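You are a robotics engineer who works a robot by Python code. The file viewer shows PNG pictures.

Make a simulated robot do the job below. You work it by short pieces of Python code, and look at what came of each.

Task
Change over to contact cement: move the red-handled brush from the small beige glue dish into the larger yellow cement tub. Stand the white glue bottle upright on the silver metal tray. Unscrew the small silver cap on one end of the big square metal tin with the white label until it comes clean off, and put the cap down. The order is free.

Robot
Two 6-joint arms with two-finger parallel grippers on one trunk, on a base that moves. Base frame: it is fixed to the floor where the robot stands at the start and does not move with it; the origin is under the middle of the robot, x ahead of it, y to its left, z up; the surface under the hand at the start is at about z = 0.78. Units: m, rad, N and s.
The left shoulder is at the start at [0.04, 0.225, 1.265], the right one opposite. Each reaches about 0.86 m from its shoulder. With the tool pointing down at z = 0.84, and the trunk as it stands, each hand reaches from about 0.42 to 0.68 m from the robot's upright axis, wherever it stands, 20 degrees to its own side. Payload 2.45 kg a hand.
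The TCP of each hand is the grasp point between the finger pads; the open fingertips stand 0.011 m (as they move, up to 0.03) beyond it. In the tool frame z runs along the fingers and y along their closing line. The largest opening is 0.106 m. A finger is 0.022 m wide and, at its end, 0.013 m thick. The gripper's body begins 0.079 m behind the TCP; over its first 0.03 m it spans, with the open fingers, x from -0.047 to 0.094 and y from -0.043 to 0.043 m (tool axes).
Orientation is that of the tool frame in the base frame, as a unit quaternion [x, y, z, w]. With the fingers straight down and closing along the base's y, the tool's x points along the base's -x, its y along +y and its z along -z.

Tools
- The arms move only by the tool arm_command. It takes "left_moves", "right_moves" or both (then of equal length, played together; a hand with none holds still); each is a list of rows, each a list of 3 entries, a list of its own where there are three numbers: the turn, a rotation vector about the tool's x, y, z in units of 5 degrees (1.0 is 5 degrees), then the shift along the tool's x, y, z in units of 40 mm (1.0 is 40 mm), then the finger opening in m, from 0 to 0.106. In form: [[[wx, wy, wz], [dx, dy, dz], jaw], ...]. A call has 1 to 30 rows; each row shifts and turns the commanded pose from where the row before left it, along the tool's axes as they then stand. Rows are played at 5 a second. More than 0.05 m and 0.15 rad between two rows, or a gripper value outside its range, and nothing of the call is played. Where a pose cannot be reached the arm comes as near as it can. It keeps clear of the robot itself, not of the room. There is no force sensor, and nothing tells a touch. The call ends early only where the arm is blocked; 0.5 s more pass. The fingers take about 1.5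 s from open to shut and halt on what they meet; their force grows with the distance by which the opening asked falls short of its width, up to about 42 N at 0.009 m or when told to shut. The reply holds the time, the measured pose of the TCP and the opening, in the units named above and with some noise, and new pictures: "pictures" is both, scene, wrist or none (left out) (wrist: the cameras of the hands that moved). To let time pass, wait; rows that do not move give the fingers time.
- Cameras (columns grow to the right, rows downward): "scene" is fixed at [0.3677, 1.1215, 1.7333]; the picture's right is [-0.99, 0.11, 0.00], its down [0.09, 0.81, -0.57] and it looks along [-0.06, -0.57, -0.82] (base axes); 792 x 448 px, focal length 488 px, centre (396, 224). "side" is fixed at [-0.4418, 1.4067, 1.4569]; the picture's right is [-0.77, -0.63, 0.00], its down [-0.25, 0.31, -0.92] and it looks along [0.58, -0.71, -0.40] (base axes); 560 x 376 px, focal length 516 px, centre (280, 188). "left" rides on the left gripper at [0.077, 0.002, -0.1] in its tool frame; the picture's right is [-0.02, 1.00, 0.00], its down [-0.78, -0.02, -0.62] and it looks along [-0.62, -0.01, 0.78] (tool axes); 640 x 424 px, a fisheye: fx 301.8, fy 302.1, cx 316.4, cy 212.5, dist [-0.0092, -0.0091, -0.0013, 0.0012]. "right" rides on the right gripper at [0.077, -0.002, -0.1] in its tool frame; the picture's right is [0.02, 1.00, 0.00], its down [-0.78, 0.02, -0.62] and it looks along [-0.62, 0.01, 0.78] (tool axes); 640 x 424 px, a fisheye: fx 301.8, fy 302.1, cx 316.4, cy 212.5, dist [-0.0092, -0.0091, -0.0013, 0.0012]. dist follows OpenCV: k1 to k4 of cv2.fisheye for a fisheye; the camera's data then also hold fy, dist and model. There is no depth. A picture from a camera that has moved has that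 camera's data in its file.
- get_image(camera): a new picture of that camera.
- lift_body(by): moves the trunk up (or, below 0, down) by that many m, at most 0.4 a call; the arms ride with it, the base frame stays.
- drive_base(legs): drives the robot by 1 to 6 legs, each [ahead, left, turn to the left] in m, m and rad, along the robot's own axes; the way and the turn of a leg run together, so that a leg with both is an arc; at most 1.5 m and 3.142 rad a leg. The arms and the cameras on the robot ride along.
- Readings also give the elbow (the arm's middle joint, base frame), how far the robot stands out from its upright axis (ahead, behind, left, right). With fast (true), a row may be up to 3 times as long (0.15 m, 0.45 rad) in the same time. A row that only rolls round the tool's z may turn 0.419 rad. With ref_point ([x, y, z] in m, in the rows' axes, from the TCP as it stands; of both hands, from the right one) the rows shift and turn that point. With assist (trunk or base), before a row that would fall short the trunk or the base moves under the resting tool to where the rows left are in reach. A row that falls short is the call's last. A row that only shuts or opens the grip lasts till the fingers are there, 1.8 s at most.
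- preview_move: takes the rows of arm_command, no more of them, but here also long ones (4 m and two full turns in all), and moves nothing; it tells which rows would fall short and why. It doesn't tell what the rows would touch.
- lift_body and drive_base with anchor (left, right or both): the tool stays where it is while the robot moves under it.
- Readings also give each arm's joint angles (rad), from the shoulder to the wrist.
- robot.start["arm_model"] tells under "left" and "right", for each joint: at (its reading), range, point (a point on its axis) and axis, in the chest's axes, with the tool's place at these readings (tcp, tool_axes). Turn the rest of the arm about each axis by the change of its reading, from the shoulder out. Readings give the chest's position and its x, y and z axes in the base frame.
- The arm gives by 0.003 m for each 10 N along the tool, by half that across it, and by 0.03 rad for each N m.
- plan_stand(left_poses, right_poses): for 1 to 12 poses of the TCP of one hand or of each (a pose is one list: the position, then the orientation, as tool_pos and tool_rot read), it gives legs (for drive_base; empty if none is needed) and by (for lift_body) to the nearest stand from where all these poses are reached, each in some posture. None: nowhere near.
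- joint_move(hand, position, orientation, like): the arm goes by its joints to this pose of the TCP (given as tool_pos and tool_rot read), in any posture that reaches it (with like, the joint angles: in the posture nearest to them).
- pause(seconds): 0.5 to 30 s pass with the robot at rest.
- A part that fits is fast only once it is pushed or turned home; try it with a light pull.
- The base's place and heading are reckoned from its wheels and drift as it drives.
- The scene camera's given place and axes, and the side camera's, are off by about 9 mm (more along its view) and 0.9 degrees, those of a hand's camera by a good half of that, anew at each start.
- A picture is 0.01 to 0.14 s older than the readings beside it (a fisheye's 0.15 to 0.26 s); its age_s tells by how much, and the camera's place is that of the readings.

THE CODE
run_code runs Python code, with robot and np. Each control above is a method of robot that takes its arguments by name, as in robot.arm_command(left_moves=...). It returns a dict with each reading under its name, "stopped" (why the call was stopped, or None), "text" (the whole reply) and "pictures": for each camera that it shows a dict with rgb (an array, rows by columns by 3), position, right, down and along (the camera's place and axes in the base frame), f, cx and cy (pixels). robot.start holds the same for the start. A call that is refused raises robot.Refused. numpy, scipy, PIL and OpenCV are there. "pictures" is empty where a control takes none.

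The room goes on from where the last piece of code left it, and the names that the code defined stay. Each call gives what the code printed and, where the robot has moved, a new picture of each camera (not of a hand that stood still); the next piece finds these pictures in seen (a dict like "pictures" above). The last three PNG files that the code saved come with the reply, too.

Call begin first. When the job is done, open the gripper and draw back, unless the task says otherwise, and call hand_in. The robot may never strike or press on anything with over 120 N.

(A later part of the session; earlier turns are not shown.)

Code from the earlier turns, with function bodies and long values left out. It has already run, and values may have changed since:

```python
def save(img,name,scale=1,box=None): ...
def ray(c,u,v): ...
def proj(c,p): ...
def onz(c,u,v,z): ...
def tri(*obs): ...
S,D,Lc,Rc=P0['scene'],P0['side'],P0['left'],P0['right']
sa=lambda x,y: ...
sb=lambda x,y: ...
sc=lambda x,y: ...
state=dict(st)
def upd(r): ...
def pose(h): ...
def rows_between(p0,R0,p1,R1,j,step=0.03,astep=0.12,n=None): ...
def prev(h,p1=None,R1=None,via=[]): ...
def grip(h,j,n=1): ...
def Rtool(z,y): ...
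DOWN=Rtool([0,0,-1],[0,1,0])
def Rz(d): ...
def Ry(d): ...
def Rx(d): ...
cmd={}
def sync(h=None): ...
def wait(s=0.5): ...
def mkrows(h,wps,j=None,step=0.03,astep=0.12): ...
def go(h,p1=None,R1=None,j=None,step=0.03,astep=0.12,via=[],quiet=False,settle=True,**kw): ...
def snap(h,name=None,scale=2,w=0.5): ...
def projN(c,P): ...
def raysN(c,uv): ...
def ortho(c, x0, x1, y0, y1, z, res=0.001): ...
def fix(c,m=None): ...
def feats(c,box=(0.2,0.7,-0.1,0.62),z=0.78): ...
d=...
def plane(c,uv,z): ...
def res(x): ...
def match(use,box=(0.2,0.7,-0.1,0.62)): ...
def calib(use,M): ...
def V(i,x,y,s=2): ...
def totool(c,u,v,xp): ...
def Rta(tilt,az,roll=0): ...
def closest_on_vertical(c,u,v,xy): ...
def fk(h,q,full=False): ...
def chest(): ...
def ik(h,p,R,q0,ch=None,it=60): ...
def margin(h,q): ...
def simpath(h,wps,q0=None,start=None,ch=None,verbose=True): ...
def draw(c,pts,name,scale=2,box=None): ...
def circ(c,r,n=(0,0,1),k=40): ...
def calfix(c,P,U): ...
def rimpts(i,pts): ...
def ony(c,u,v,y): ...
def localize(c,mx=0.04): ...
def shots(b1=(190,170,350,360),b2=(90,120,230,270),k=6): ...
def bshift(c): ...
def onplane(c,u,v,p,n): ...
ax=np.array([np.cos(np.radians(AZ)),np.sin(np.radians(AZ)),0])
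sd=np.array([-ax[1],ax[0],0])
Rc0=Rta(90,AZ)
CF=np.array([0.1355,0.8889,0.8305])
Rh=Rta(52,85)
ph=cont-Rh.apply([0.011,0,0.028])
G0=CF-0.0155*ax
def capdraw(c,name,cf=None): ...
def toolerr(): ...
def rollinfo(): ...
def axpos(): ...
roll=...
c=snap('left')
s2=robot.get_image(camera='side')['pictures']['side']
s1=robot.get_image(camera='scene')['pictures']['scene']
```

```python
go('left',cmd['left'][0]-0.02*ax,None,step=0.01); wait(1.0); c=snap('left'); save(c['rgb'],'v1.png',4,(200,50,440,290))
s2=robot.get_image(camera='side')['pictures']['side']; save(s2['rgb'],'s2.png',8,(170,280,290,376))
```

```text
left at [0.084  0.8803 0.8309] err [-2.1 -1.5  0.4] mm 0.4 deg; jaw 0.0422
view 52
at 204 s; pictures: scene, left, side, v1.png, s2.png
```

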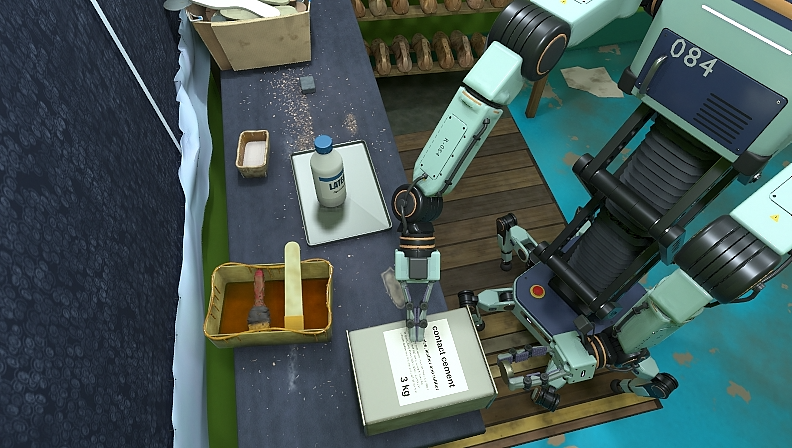

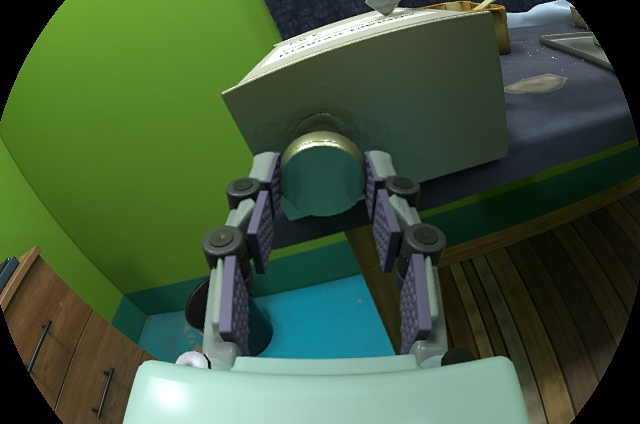

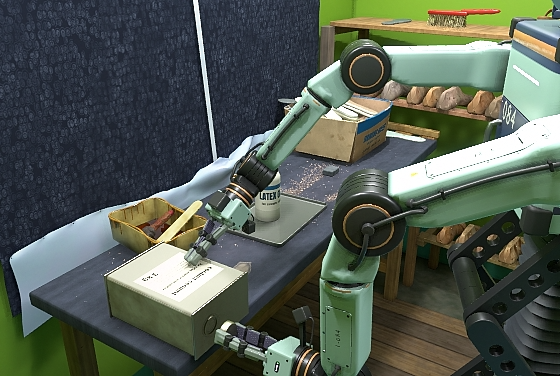

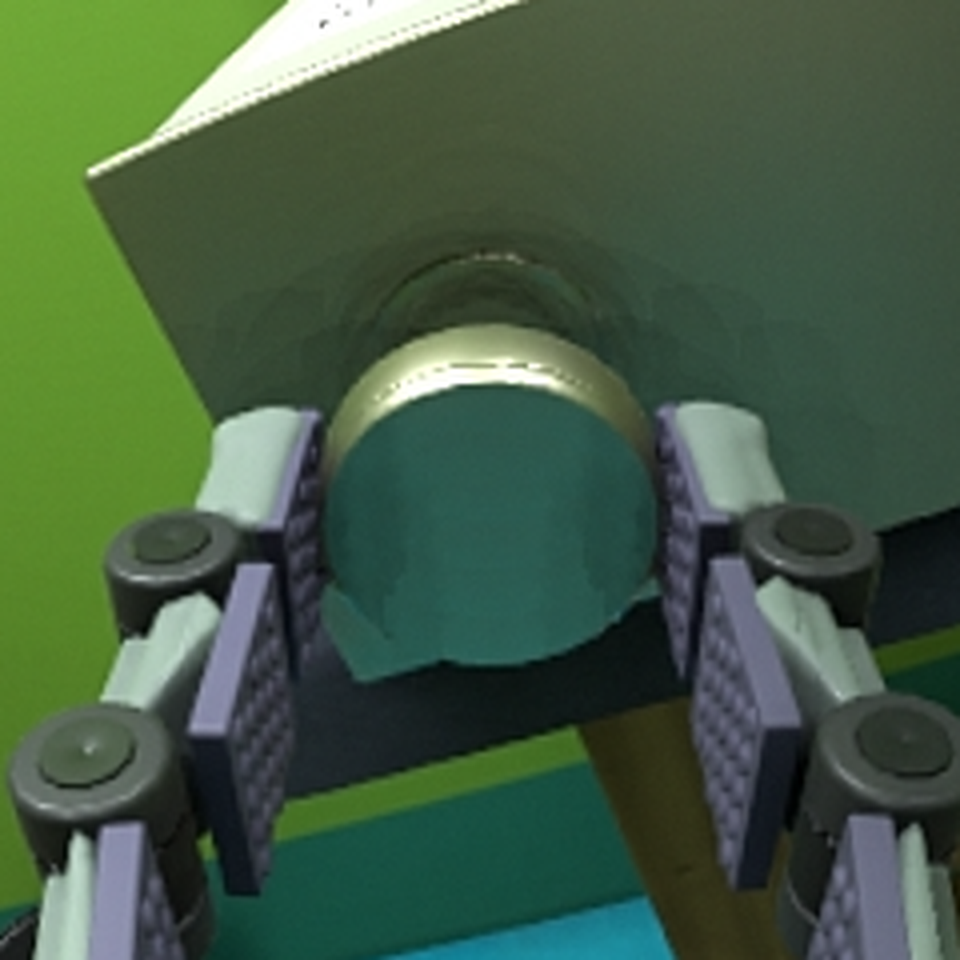

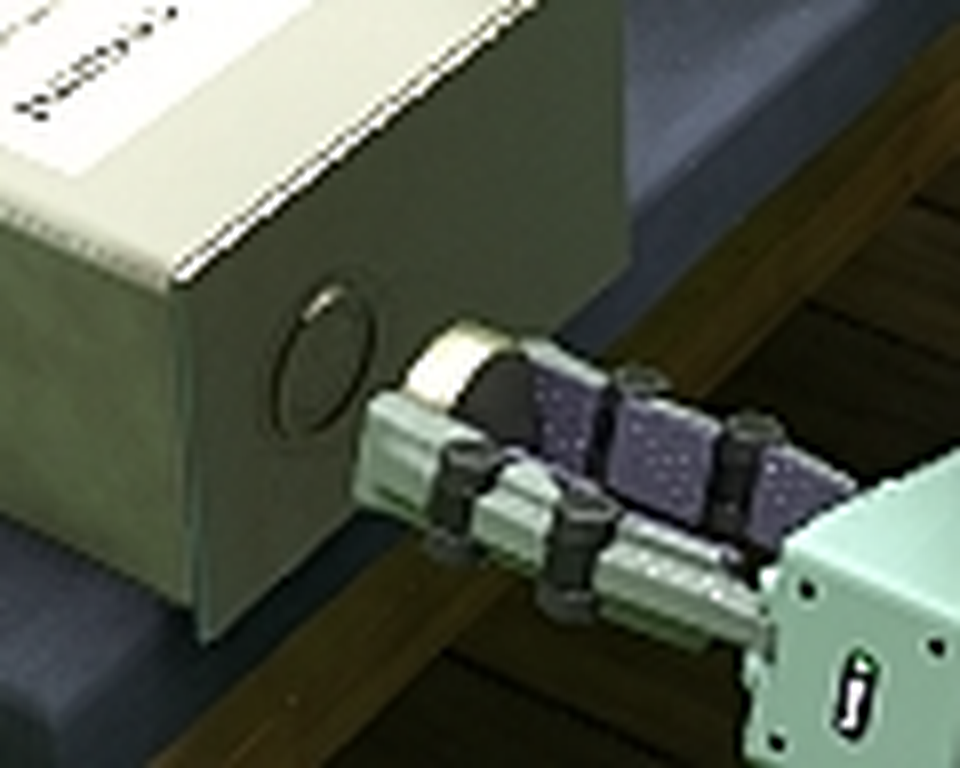

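```python
go('right',ph+[0,0,0.04],Rh,step=0.01)
wps=[(ph+[-0.03,-0.08,0.2],Rh),([0.2,0.58,1.13],Rta(45,65))]
o=simpath('right',wps); 
go('right',*wps[-1],via=wps[:-1])
psi=np.degrees(state['robot x, y, heading'][2]); b=np.r_[state['robot x, y, heading'][:2],0]
pr=b+Rz(psi).apply([0.42,-0.30,1.13]); Rr=Rz(psi)*DOWN
q,e=ik('right',pr,Rr,[2.9,0.7,0,2.1,-0.87,-0.98,0.4]); print(pr,q,e)
r=upd(robot.joint_move(hand='right',position=list(map(float,pr)),orientation=list(map(float,Rr.as_quat())),like=list(map(float,q)))); print(r['stopped'],state['right_joint angles'],pose('right')[0])
wait(0.5); sync('right')
go('left',CF-0.11*ax,None,step=0.02)
go('left',None,Rc0*Rz(-80),astep=0.14); go('left',None,Rc0,astep=0.14)
wps=[([0.02,0.87,1.02],Rc0)]; o=simpath('left',wps)
go('left',*wps[-1]); c=snap('left','v1.png',1.5)
```

```text
right at [0.2686 0.8085 0.9459] err [-0.1 -0.5 -0. ] mm 0.34 deg; jaw 0.004
[ 2.34 -0.    0.    1.68 -1.59  0.69  0.9 ] margin 0.30 err 0.0000 min|j6| 0.65 maxstep 0.07
[ 2.73  0.35  0.    2.21 -1.27  0.24  0.5 ] margin 0.23 err 0.0000 min|j6| 0.24 maxstep 0.09
right at [0.2011 0.5831 1.131 ] err [1.1 3.1 1. ] mm 0.23 deg; jaw 0.004
[0.1857 0.445  1.13  ] [ 2.7957  0.3563  0.      2.0054 -0.463  -0.8239  0.2043] 7.5009287321756874e-06
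None [2.789, 0.353, 0.0, 1.997, -0.456, -0.829, 0.199] [0.1854 0.4456 1.1297]
left at [0.0248 0.8742 0.8311] err [-1.8  1.   0.6] mm 0.5 deg; jaw 0.0422
left at [0.0249 0.874  0.8307] err [-1.7  0.8  0.2] mm 0.29 deg; jaw 0.0422
left at [0.0252 0.8736 0.8302] err [-1.4  0.4 -0.3] mm 0.45 deg; jaw 0.0422
[ 1.87  0.04  0.    2.16 -0.45  1.83 -0.14] margin 0.16 err 0.0000 min|j6| 1.79 maxstep 0.07
left at [0.0177 0.8693 1.021 ] err [-2.3 -0.7  1. ] mm 0.42 deg; jaw 0.0422
view 53
at 221 s; pictures: scene, right, left, side, v1.png
```

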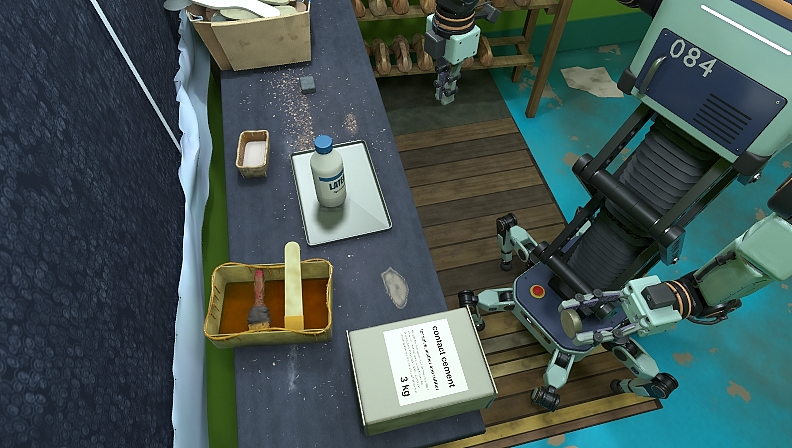

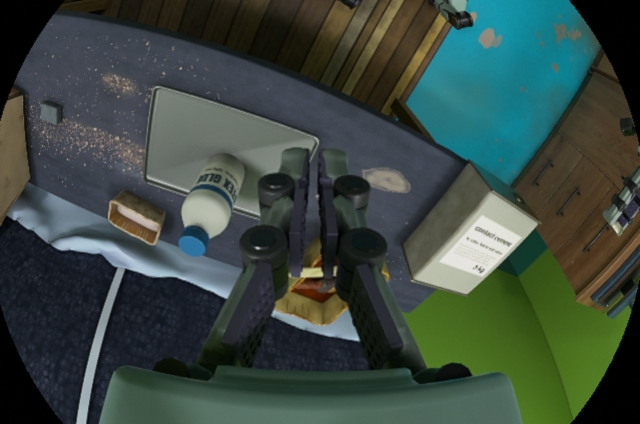

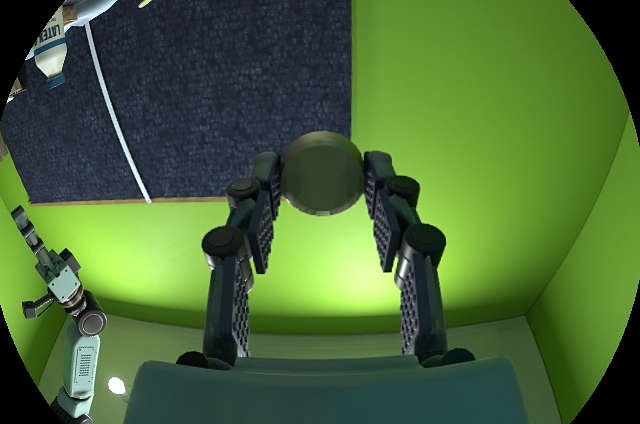

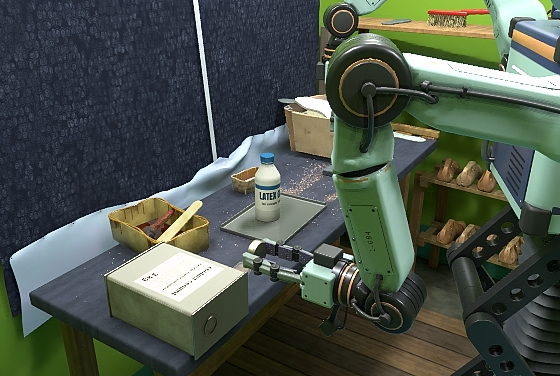

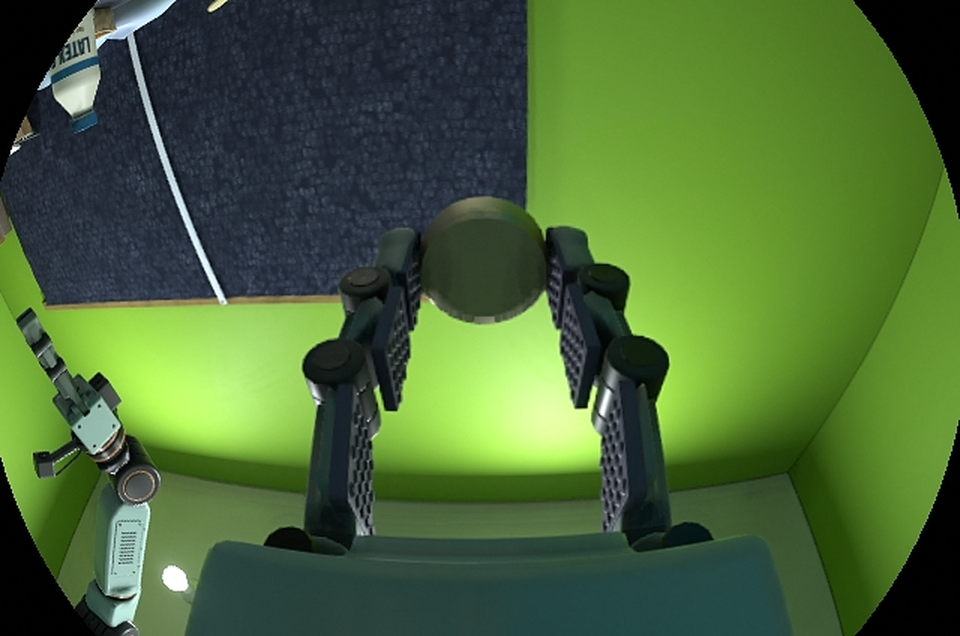

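```python
pl=b+Rz(psi).apply([0.48,0.24,1.07]); q,e=ik('left',pl,Rr,[2.4,0.05,0,1.7,0,-0.7,0]); print(pl,q,e)
r=upd(robot.joint_move(hand='left',position=list(map(float,pl)),orientation=list(map(float,Rr.as_quat())),like=list(map(float,q)))); print(r['stopped'],state['left_joint angles'],pose('left')[0],state['left_gripper_width'])
h0=state['robot x, y, heading'][2]; h1=np.radians(6)
d=Rz(-6).apply(np.array([-0.14,0.40,0])-b); print(d)
r=upd(robot.drive_base(legs=[[0,0,float(h1-h0)],[float(d[0]),float(d[1]),0]])); print(r['text']); wait(0.5); sync()
c=snap('left','v1.png'); loc=localize(c,0.06)
```

```text
[-0.0405  0.939   1.07  ] [ 2.5077  0.0475  0.      1.8094 -0.0595 -0.6987  0.0143] 5.407158271272297e-06
Traceback (most recent call last):
  File "code48", line 3, in <module>
    r=upd(robot.joint_move(hand='left',position=list(map(float,pl)),orientation=list(map(float,Rr.as_quat())),like=list(map(float,q)))); print(r['stopped'],state['left_joint angles'],pose('left')[0],state['left_gripper_width'])
          ~~~~~~~~~~~~~~~~^^^^^^^^^^^^^^^^^^^^^^^^^^^^^^^^^^^^^^^^^^^^^^^^^^^^^^^^^^^^^^^^^^^^^^^^^^^^^^^^^^^^^^^^^^^^^^^^^^^^^^^^^^^^
Refused: it found no way there; nothing moved
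at 221 s; pictures: scene, side
```

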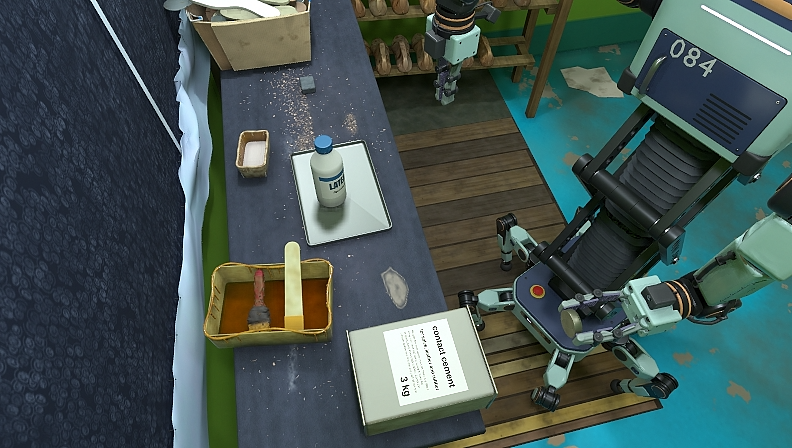

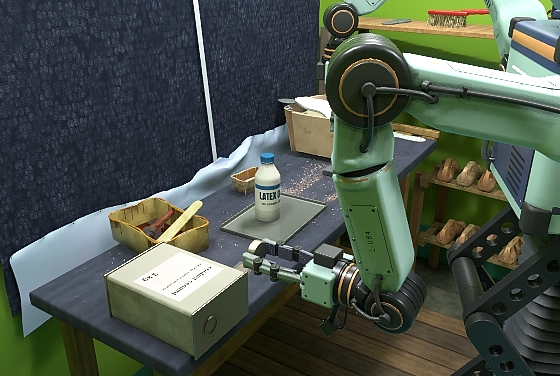

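```python
pl=b+Rz(psi).apply([0.52,0.225,1.06])
wps=[(pl,Rta(80,psi)),(pl,Rta(45,psi))]; o=simpath('left',wps)
go('left',*wps[-1],via=wps[:-1]); print(state['left_joint angles'])
q,e=ik('left',pl,Rr,[2.4,0.0,0,1.7,0,-0.7,0]); print(pl,q,e)
r=upd(robot.joint_move(hand='left',position=list(map(float,pl)),orientation=list(map(float,Rr.as_quat())),like=list(map(float,q)))); print(r['stopped'],state['left_joint angles'],pose('left')[0],state['left_gripper_width'])
h0=state['robot x, y, heading'][2]; h1=np.radians(6)
d=Rz(-6).apply(np.array([-0.14,0.40,0])-b); print(d)
r=upd(robot.drive_base(legs=[[0,0,float(h1-h0)],[float(d[0]),float(d[1]),0]])); print(r['text']); wait(0.5); sync()
c=snap('left','v1.png'); loc=localize(c,0.06)
```

```text
[ 2.13 -0.01  0.    2.3   0.    1.56  0.01] margin 0.20 err 0.0000 min|j6| 1.56 maxstep 0.07
[ 2.51 -0.01  0.    2.24 -0.01  0.52  0.01] margin 0.18 err 0.0000 min|j6| 0.52 maxstep 0.09
left at [0.001  0.9465 1.0605] err [-0.5 -0.2  0.5] mm 0.13 deg; jaw 0.0422
[2.517, -0.003, 0.0, 2.244, -0.014, 0.51, 0.01]
[0.0015 0.9467 1.06  ] [ 2.3968 -0.0062  0.      1.6328  0.0062 -0.7641 -0.0034] 8.802322797340152e-07
None [2.398, -0.009, 0.0, 1.634, 0.005, -0.763, -0.002] [0.0014 0.9465 1.0609] 0.0422
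[ 0.1787 -0.1057  0.    ]
time_s: 233.2
left_tool_pos: [0.3561, 0.6668, 1.0593]
left_tool_rot: [-0.041, 0.999, 0.0, 0.0]
left_gripper_width: 0.0422
left_joint angles: [2.398, -0.009, 0.0, 1.634, 0.005, -0.763, -0.002]
left_elbow: [0.1161, 0.6463, 1.481]
right_tool_pos: [0.3002, 0.1371, 1.1302]
right_tool_rot: [-0.04, 0.999, 0.0, -0.001]
right_gripper_width: 0.004
right_joint angles: [2.789, 0.353, 0.0, 1.997, -0.456, -0.827, 0.199]
right_elbow: [0.0596, 0.0778, 1.5405]
trunk travel left (down, up): [-0.377, 0.128]
robot x, y, heading: [-0.1465, 0.3991, 0.088]
stands out: [0.57, 0.338, 0.39, 0.4]
chest position: [-0.1441, 0.4009, 1.2644]
chest axes: [[0.9962, 0.0868, -0.0014], [-0.0868, 0.9962, -0.0012], [0.0012, 0.0013, 1.0]]
view 54
n 113 of 278 at [0.35   0.4661] true-odom mm [  1.1084 -12.2613] deg -0.6163529677368721 scale 1.0054038573770139
at 234 s; pictures: scene, right, left, side, v1.png
```

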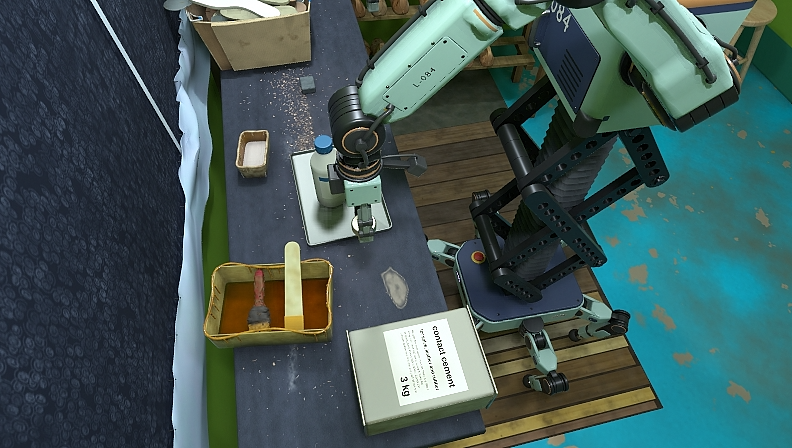

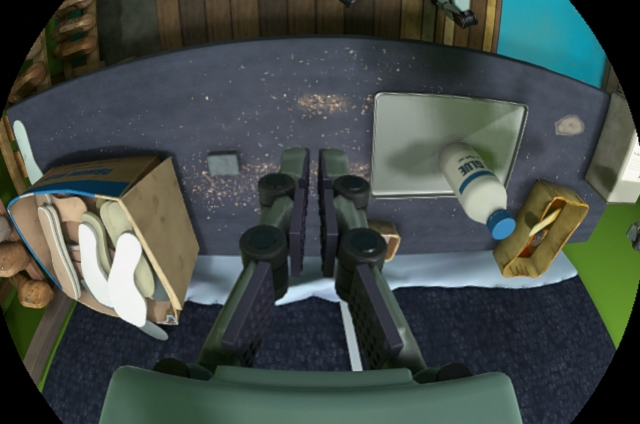

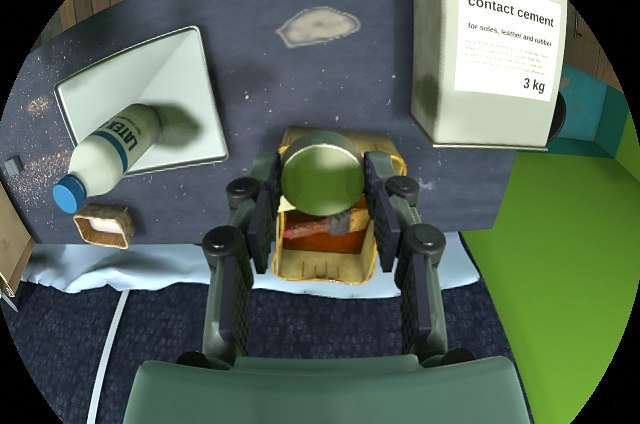

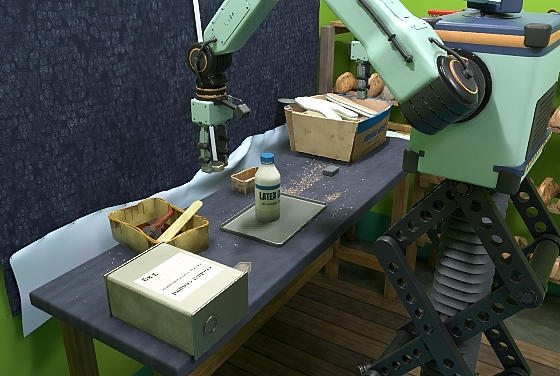

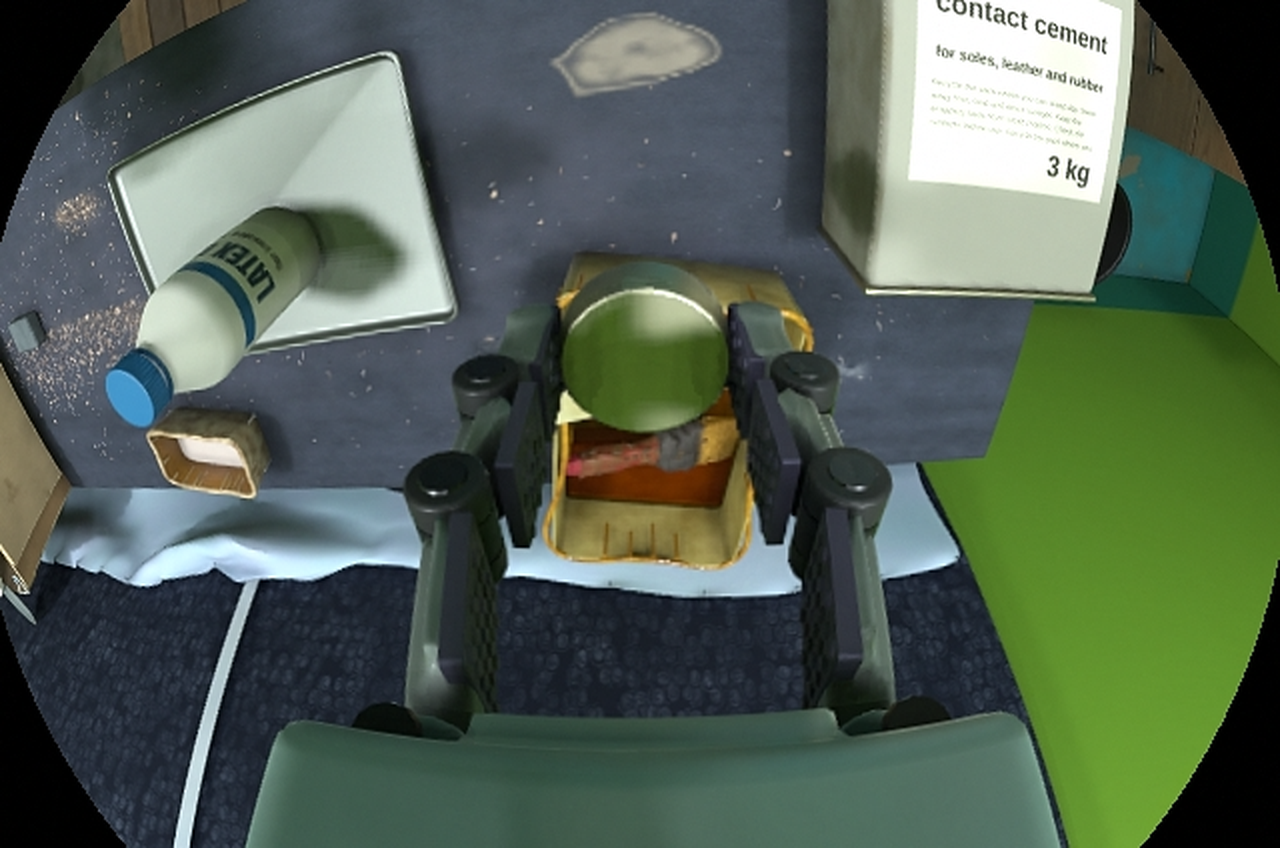

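```python
Rd=Rz(5)*DOWN; PD=np.array([0.355,0.662,0.811])
o=simpath('left',[(PD+[0,0,0.1],Rd),(PD,Rd)])
go('left',PD+[0,0,0.02],Rd,via=[(PD+[0,0,0.1],Rd)],step=0.02)
c=snap('left'); l2=localize(c,0.06)
for dz in (0.008,0.004,0.002,0.0,-0.002,-0.004):
    go('left',PD+[0,0,dz],Rd,step=0.008,quiet=True); wait(0.5)
    er=(pose('left')[0]-cmd['left'][0])*1000; print(dz,pose('left')[0],np.round(er,1),state['left_gripper_width'])
    if er[2]>2.2 and dz<=0.002: break
c=snap('left'); save(c['rgb'],'v1.png',4,(200,70,440,290))
s1=robot.get_image(camera='scene')['pictures']['scene']; save(s1['rgb'],'s.png',7,(310,220,430,340))
```

```text
[ 2.05 -0.01  0.    1.54  0.01 -0.51 -0.  ] margin 0.39 err 0.0000 min|j6| 0.51 maxstep 0.04
[ 1.78 -0.01  0.    1.35  0.01 -0.43  0.  ] margin 0.39 err 0.0000 min|j6| 0.43 maxstep 0.05
left at [0.3529 0.6614 0.8307] err [-2.1 -0.6 -0.3] mm 0.25 deg; jaw 0.0422
view 55
n 59 of 118 at [0.2982 0.6608] true-odom mm [ 3.0642 -8.5044] deg 0.04270746479074394 scale 0.9970226115353017
0.008 [0.3533 0.6626 0.8187] [-1.7  0.6 -0.3] 0.0422
0.004 [0.353  0.6625 0.8152] [-2.   0.5  0.2] 0.0422
0.002 [0.3542 0.6627 0.812 ] [-0.8  0.7 -1. ] 0.0422
0.0 [0.3544 0.662  0.8115] [-0.6  0.   0.5] 0.0422
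-0.002 [0.3542 0.6625 0.8089] [-0.8  0.5 -0.1] 0.0422
-0.004 [0.3543 0.6626 0.8086] [-0.7  0.6  1.6] 0.0422
view 56
at 245 s; pictures: scene, left, side, v1.png, s.png
```

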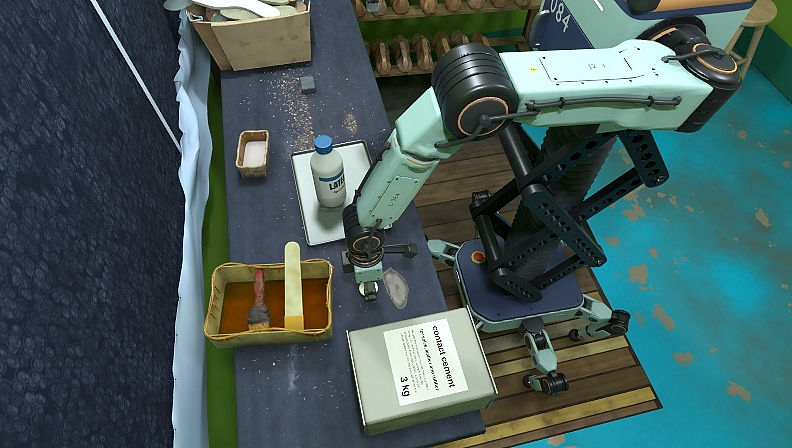

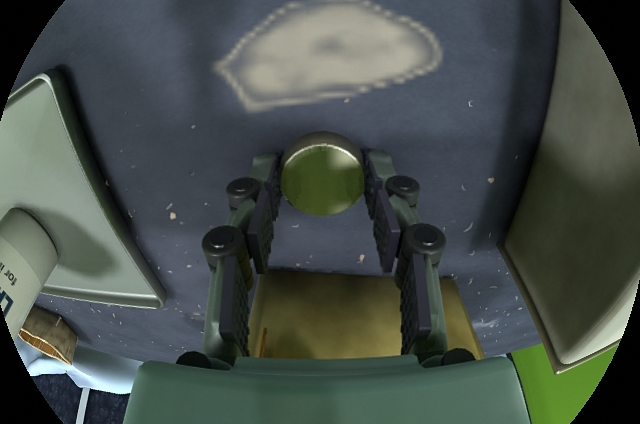

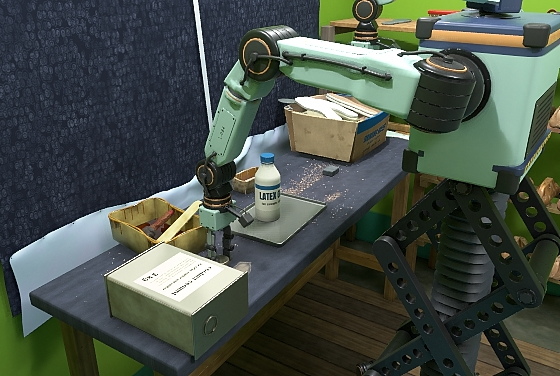

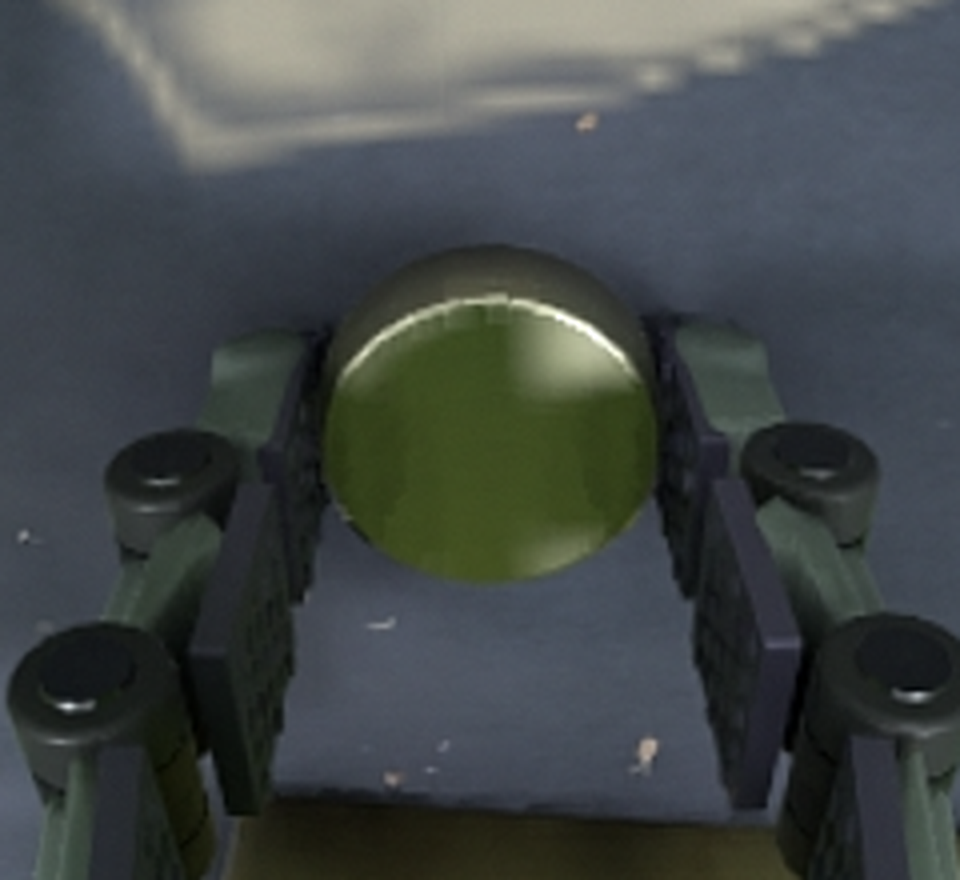

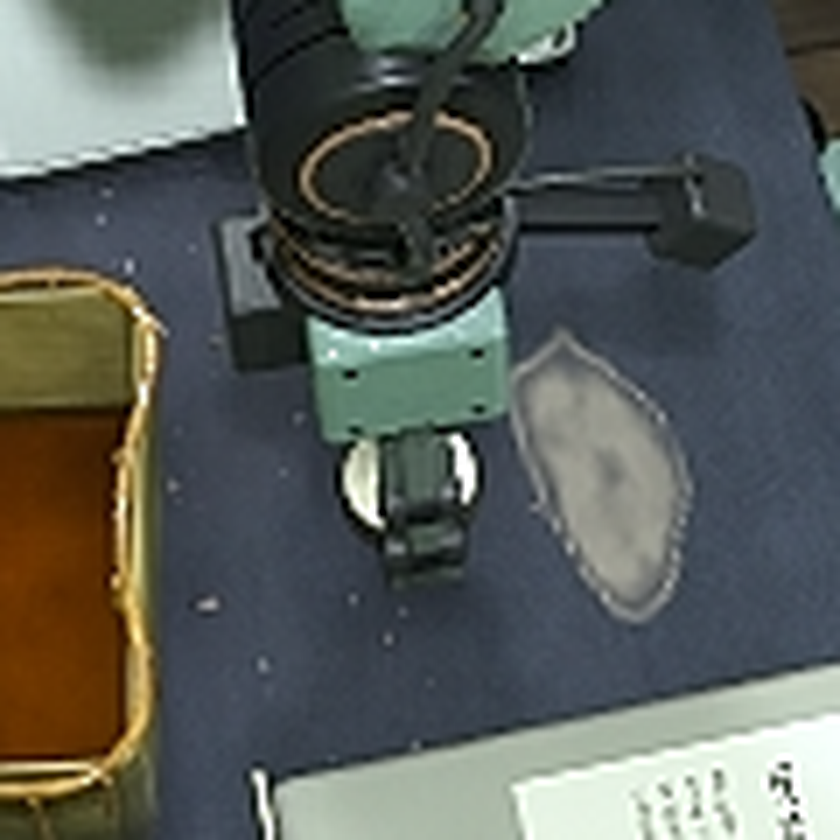

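```python
grip('left',0.048); grip('left',0.07)
go('left',PD+[0,0,0.10],Rd,step=0.015); c=snap('left','v1.png')
go('left',[0.36,0.64,1.12],Rd,j=0.106); grip('right',0.106); wait(3)
c=snap('left','v2.png')
s1=robot.get_image(camera='scene')['pictures']['scene']
save(np.hstack([S['rgb'][40:448,180:520],s1['rgb'][40:448,180:520]]),'s.png',2.4)
```

```text
jaw 0.0478 None
jaw 0.0695 None
left at [0.3526 0.6636 0.9118] err [-2.4  1.6  0.8] mm 0.3 deg; jaw 0.0695
view 57
left at [0.3587 0.6392 1.1221] err [-1.3 -0.8  2.1] mm 0.3 deg; jaw 0.1056
jaw 0.1055 None
view 58
at 256 s; pictures: scene, right, left, side, v1.png, v2.png, s.png
```

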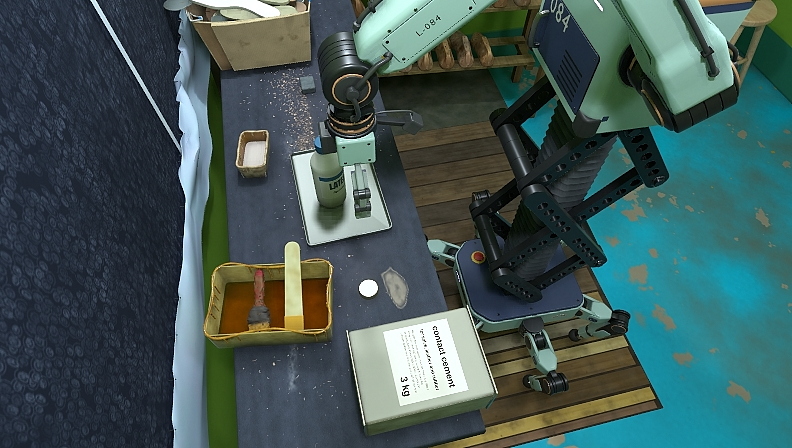

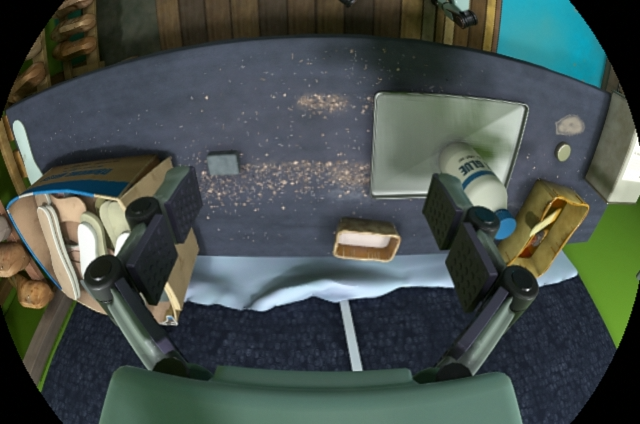

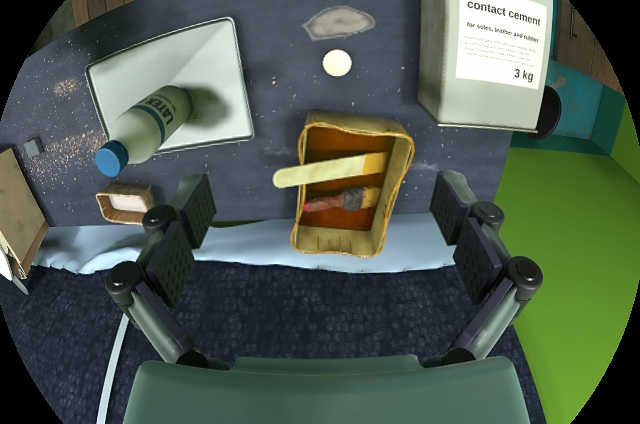

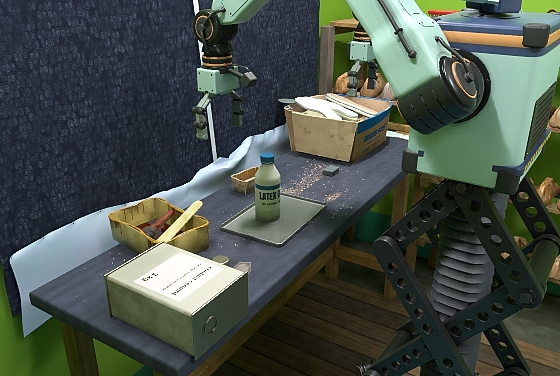

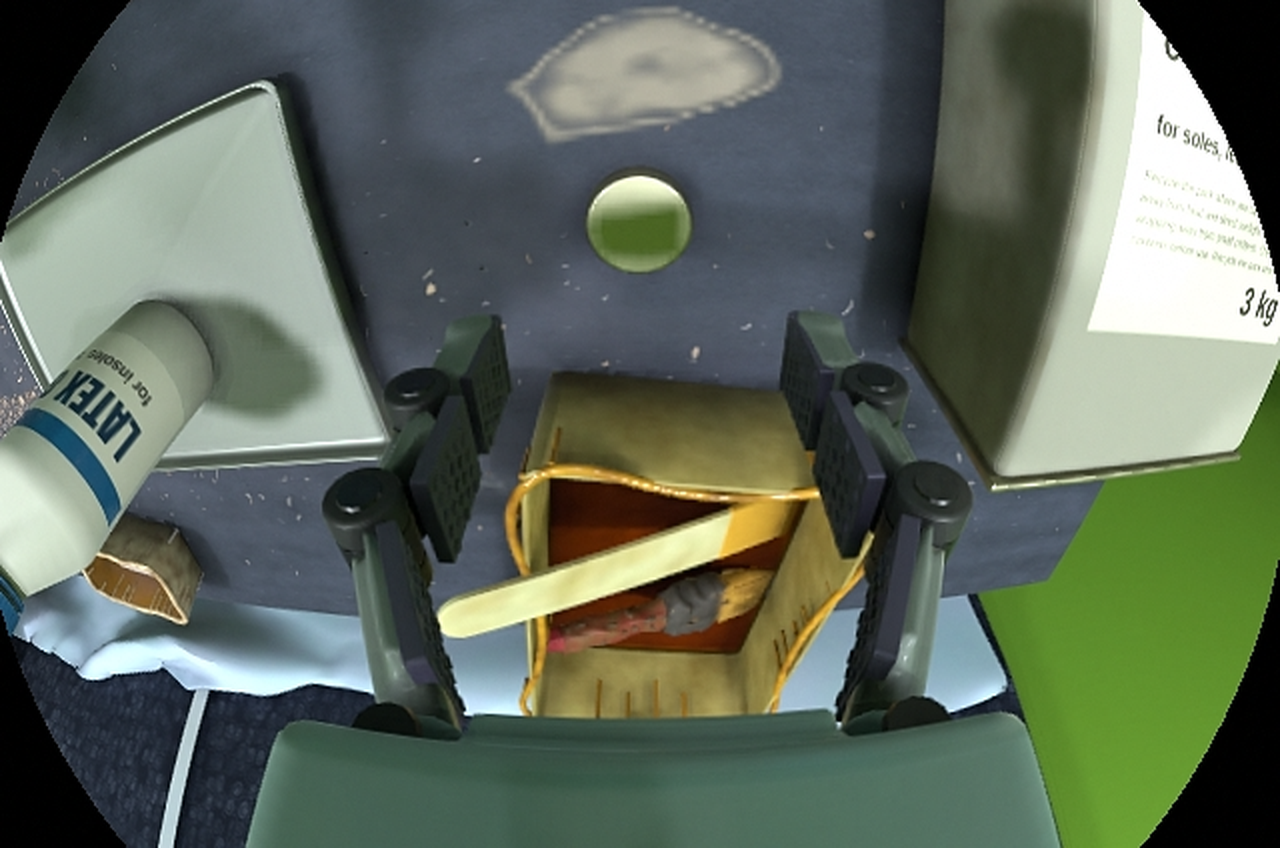

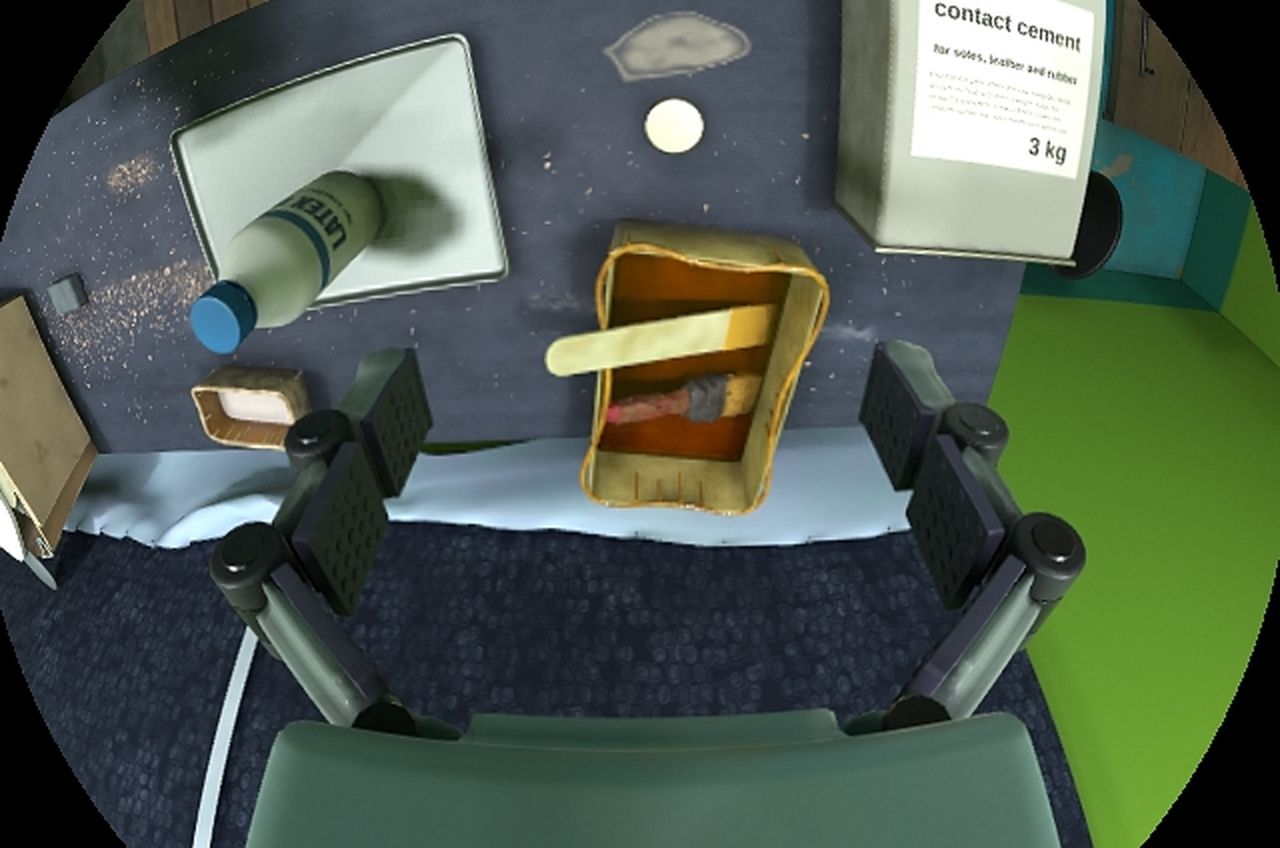

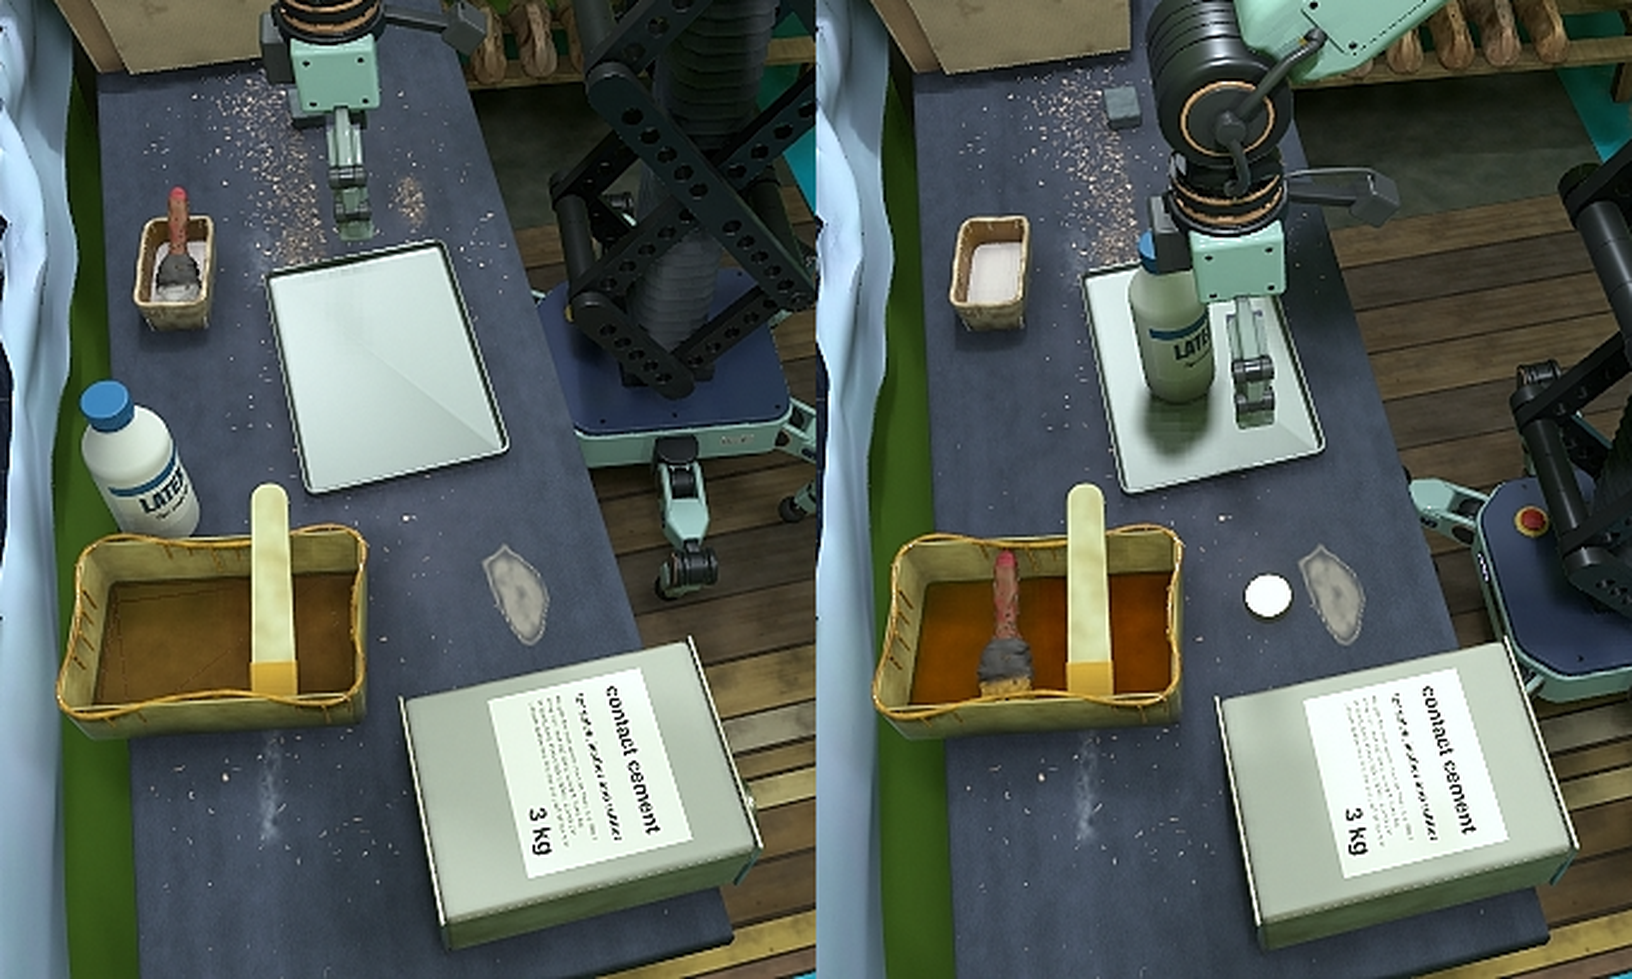

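Request:
hand_in()

```text
Handed in.
```

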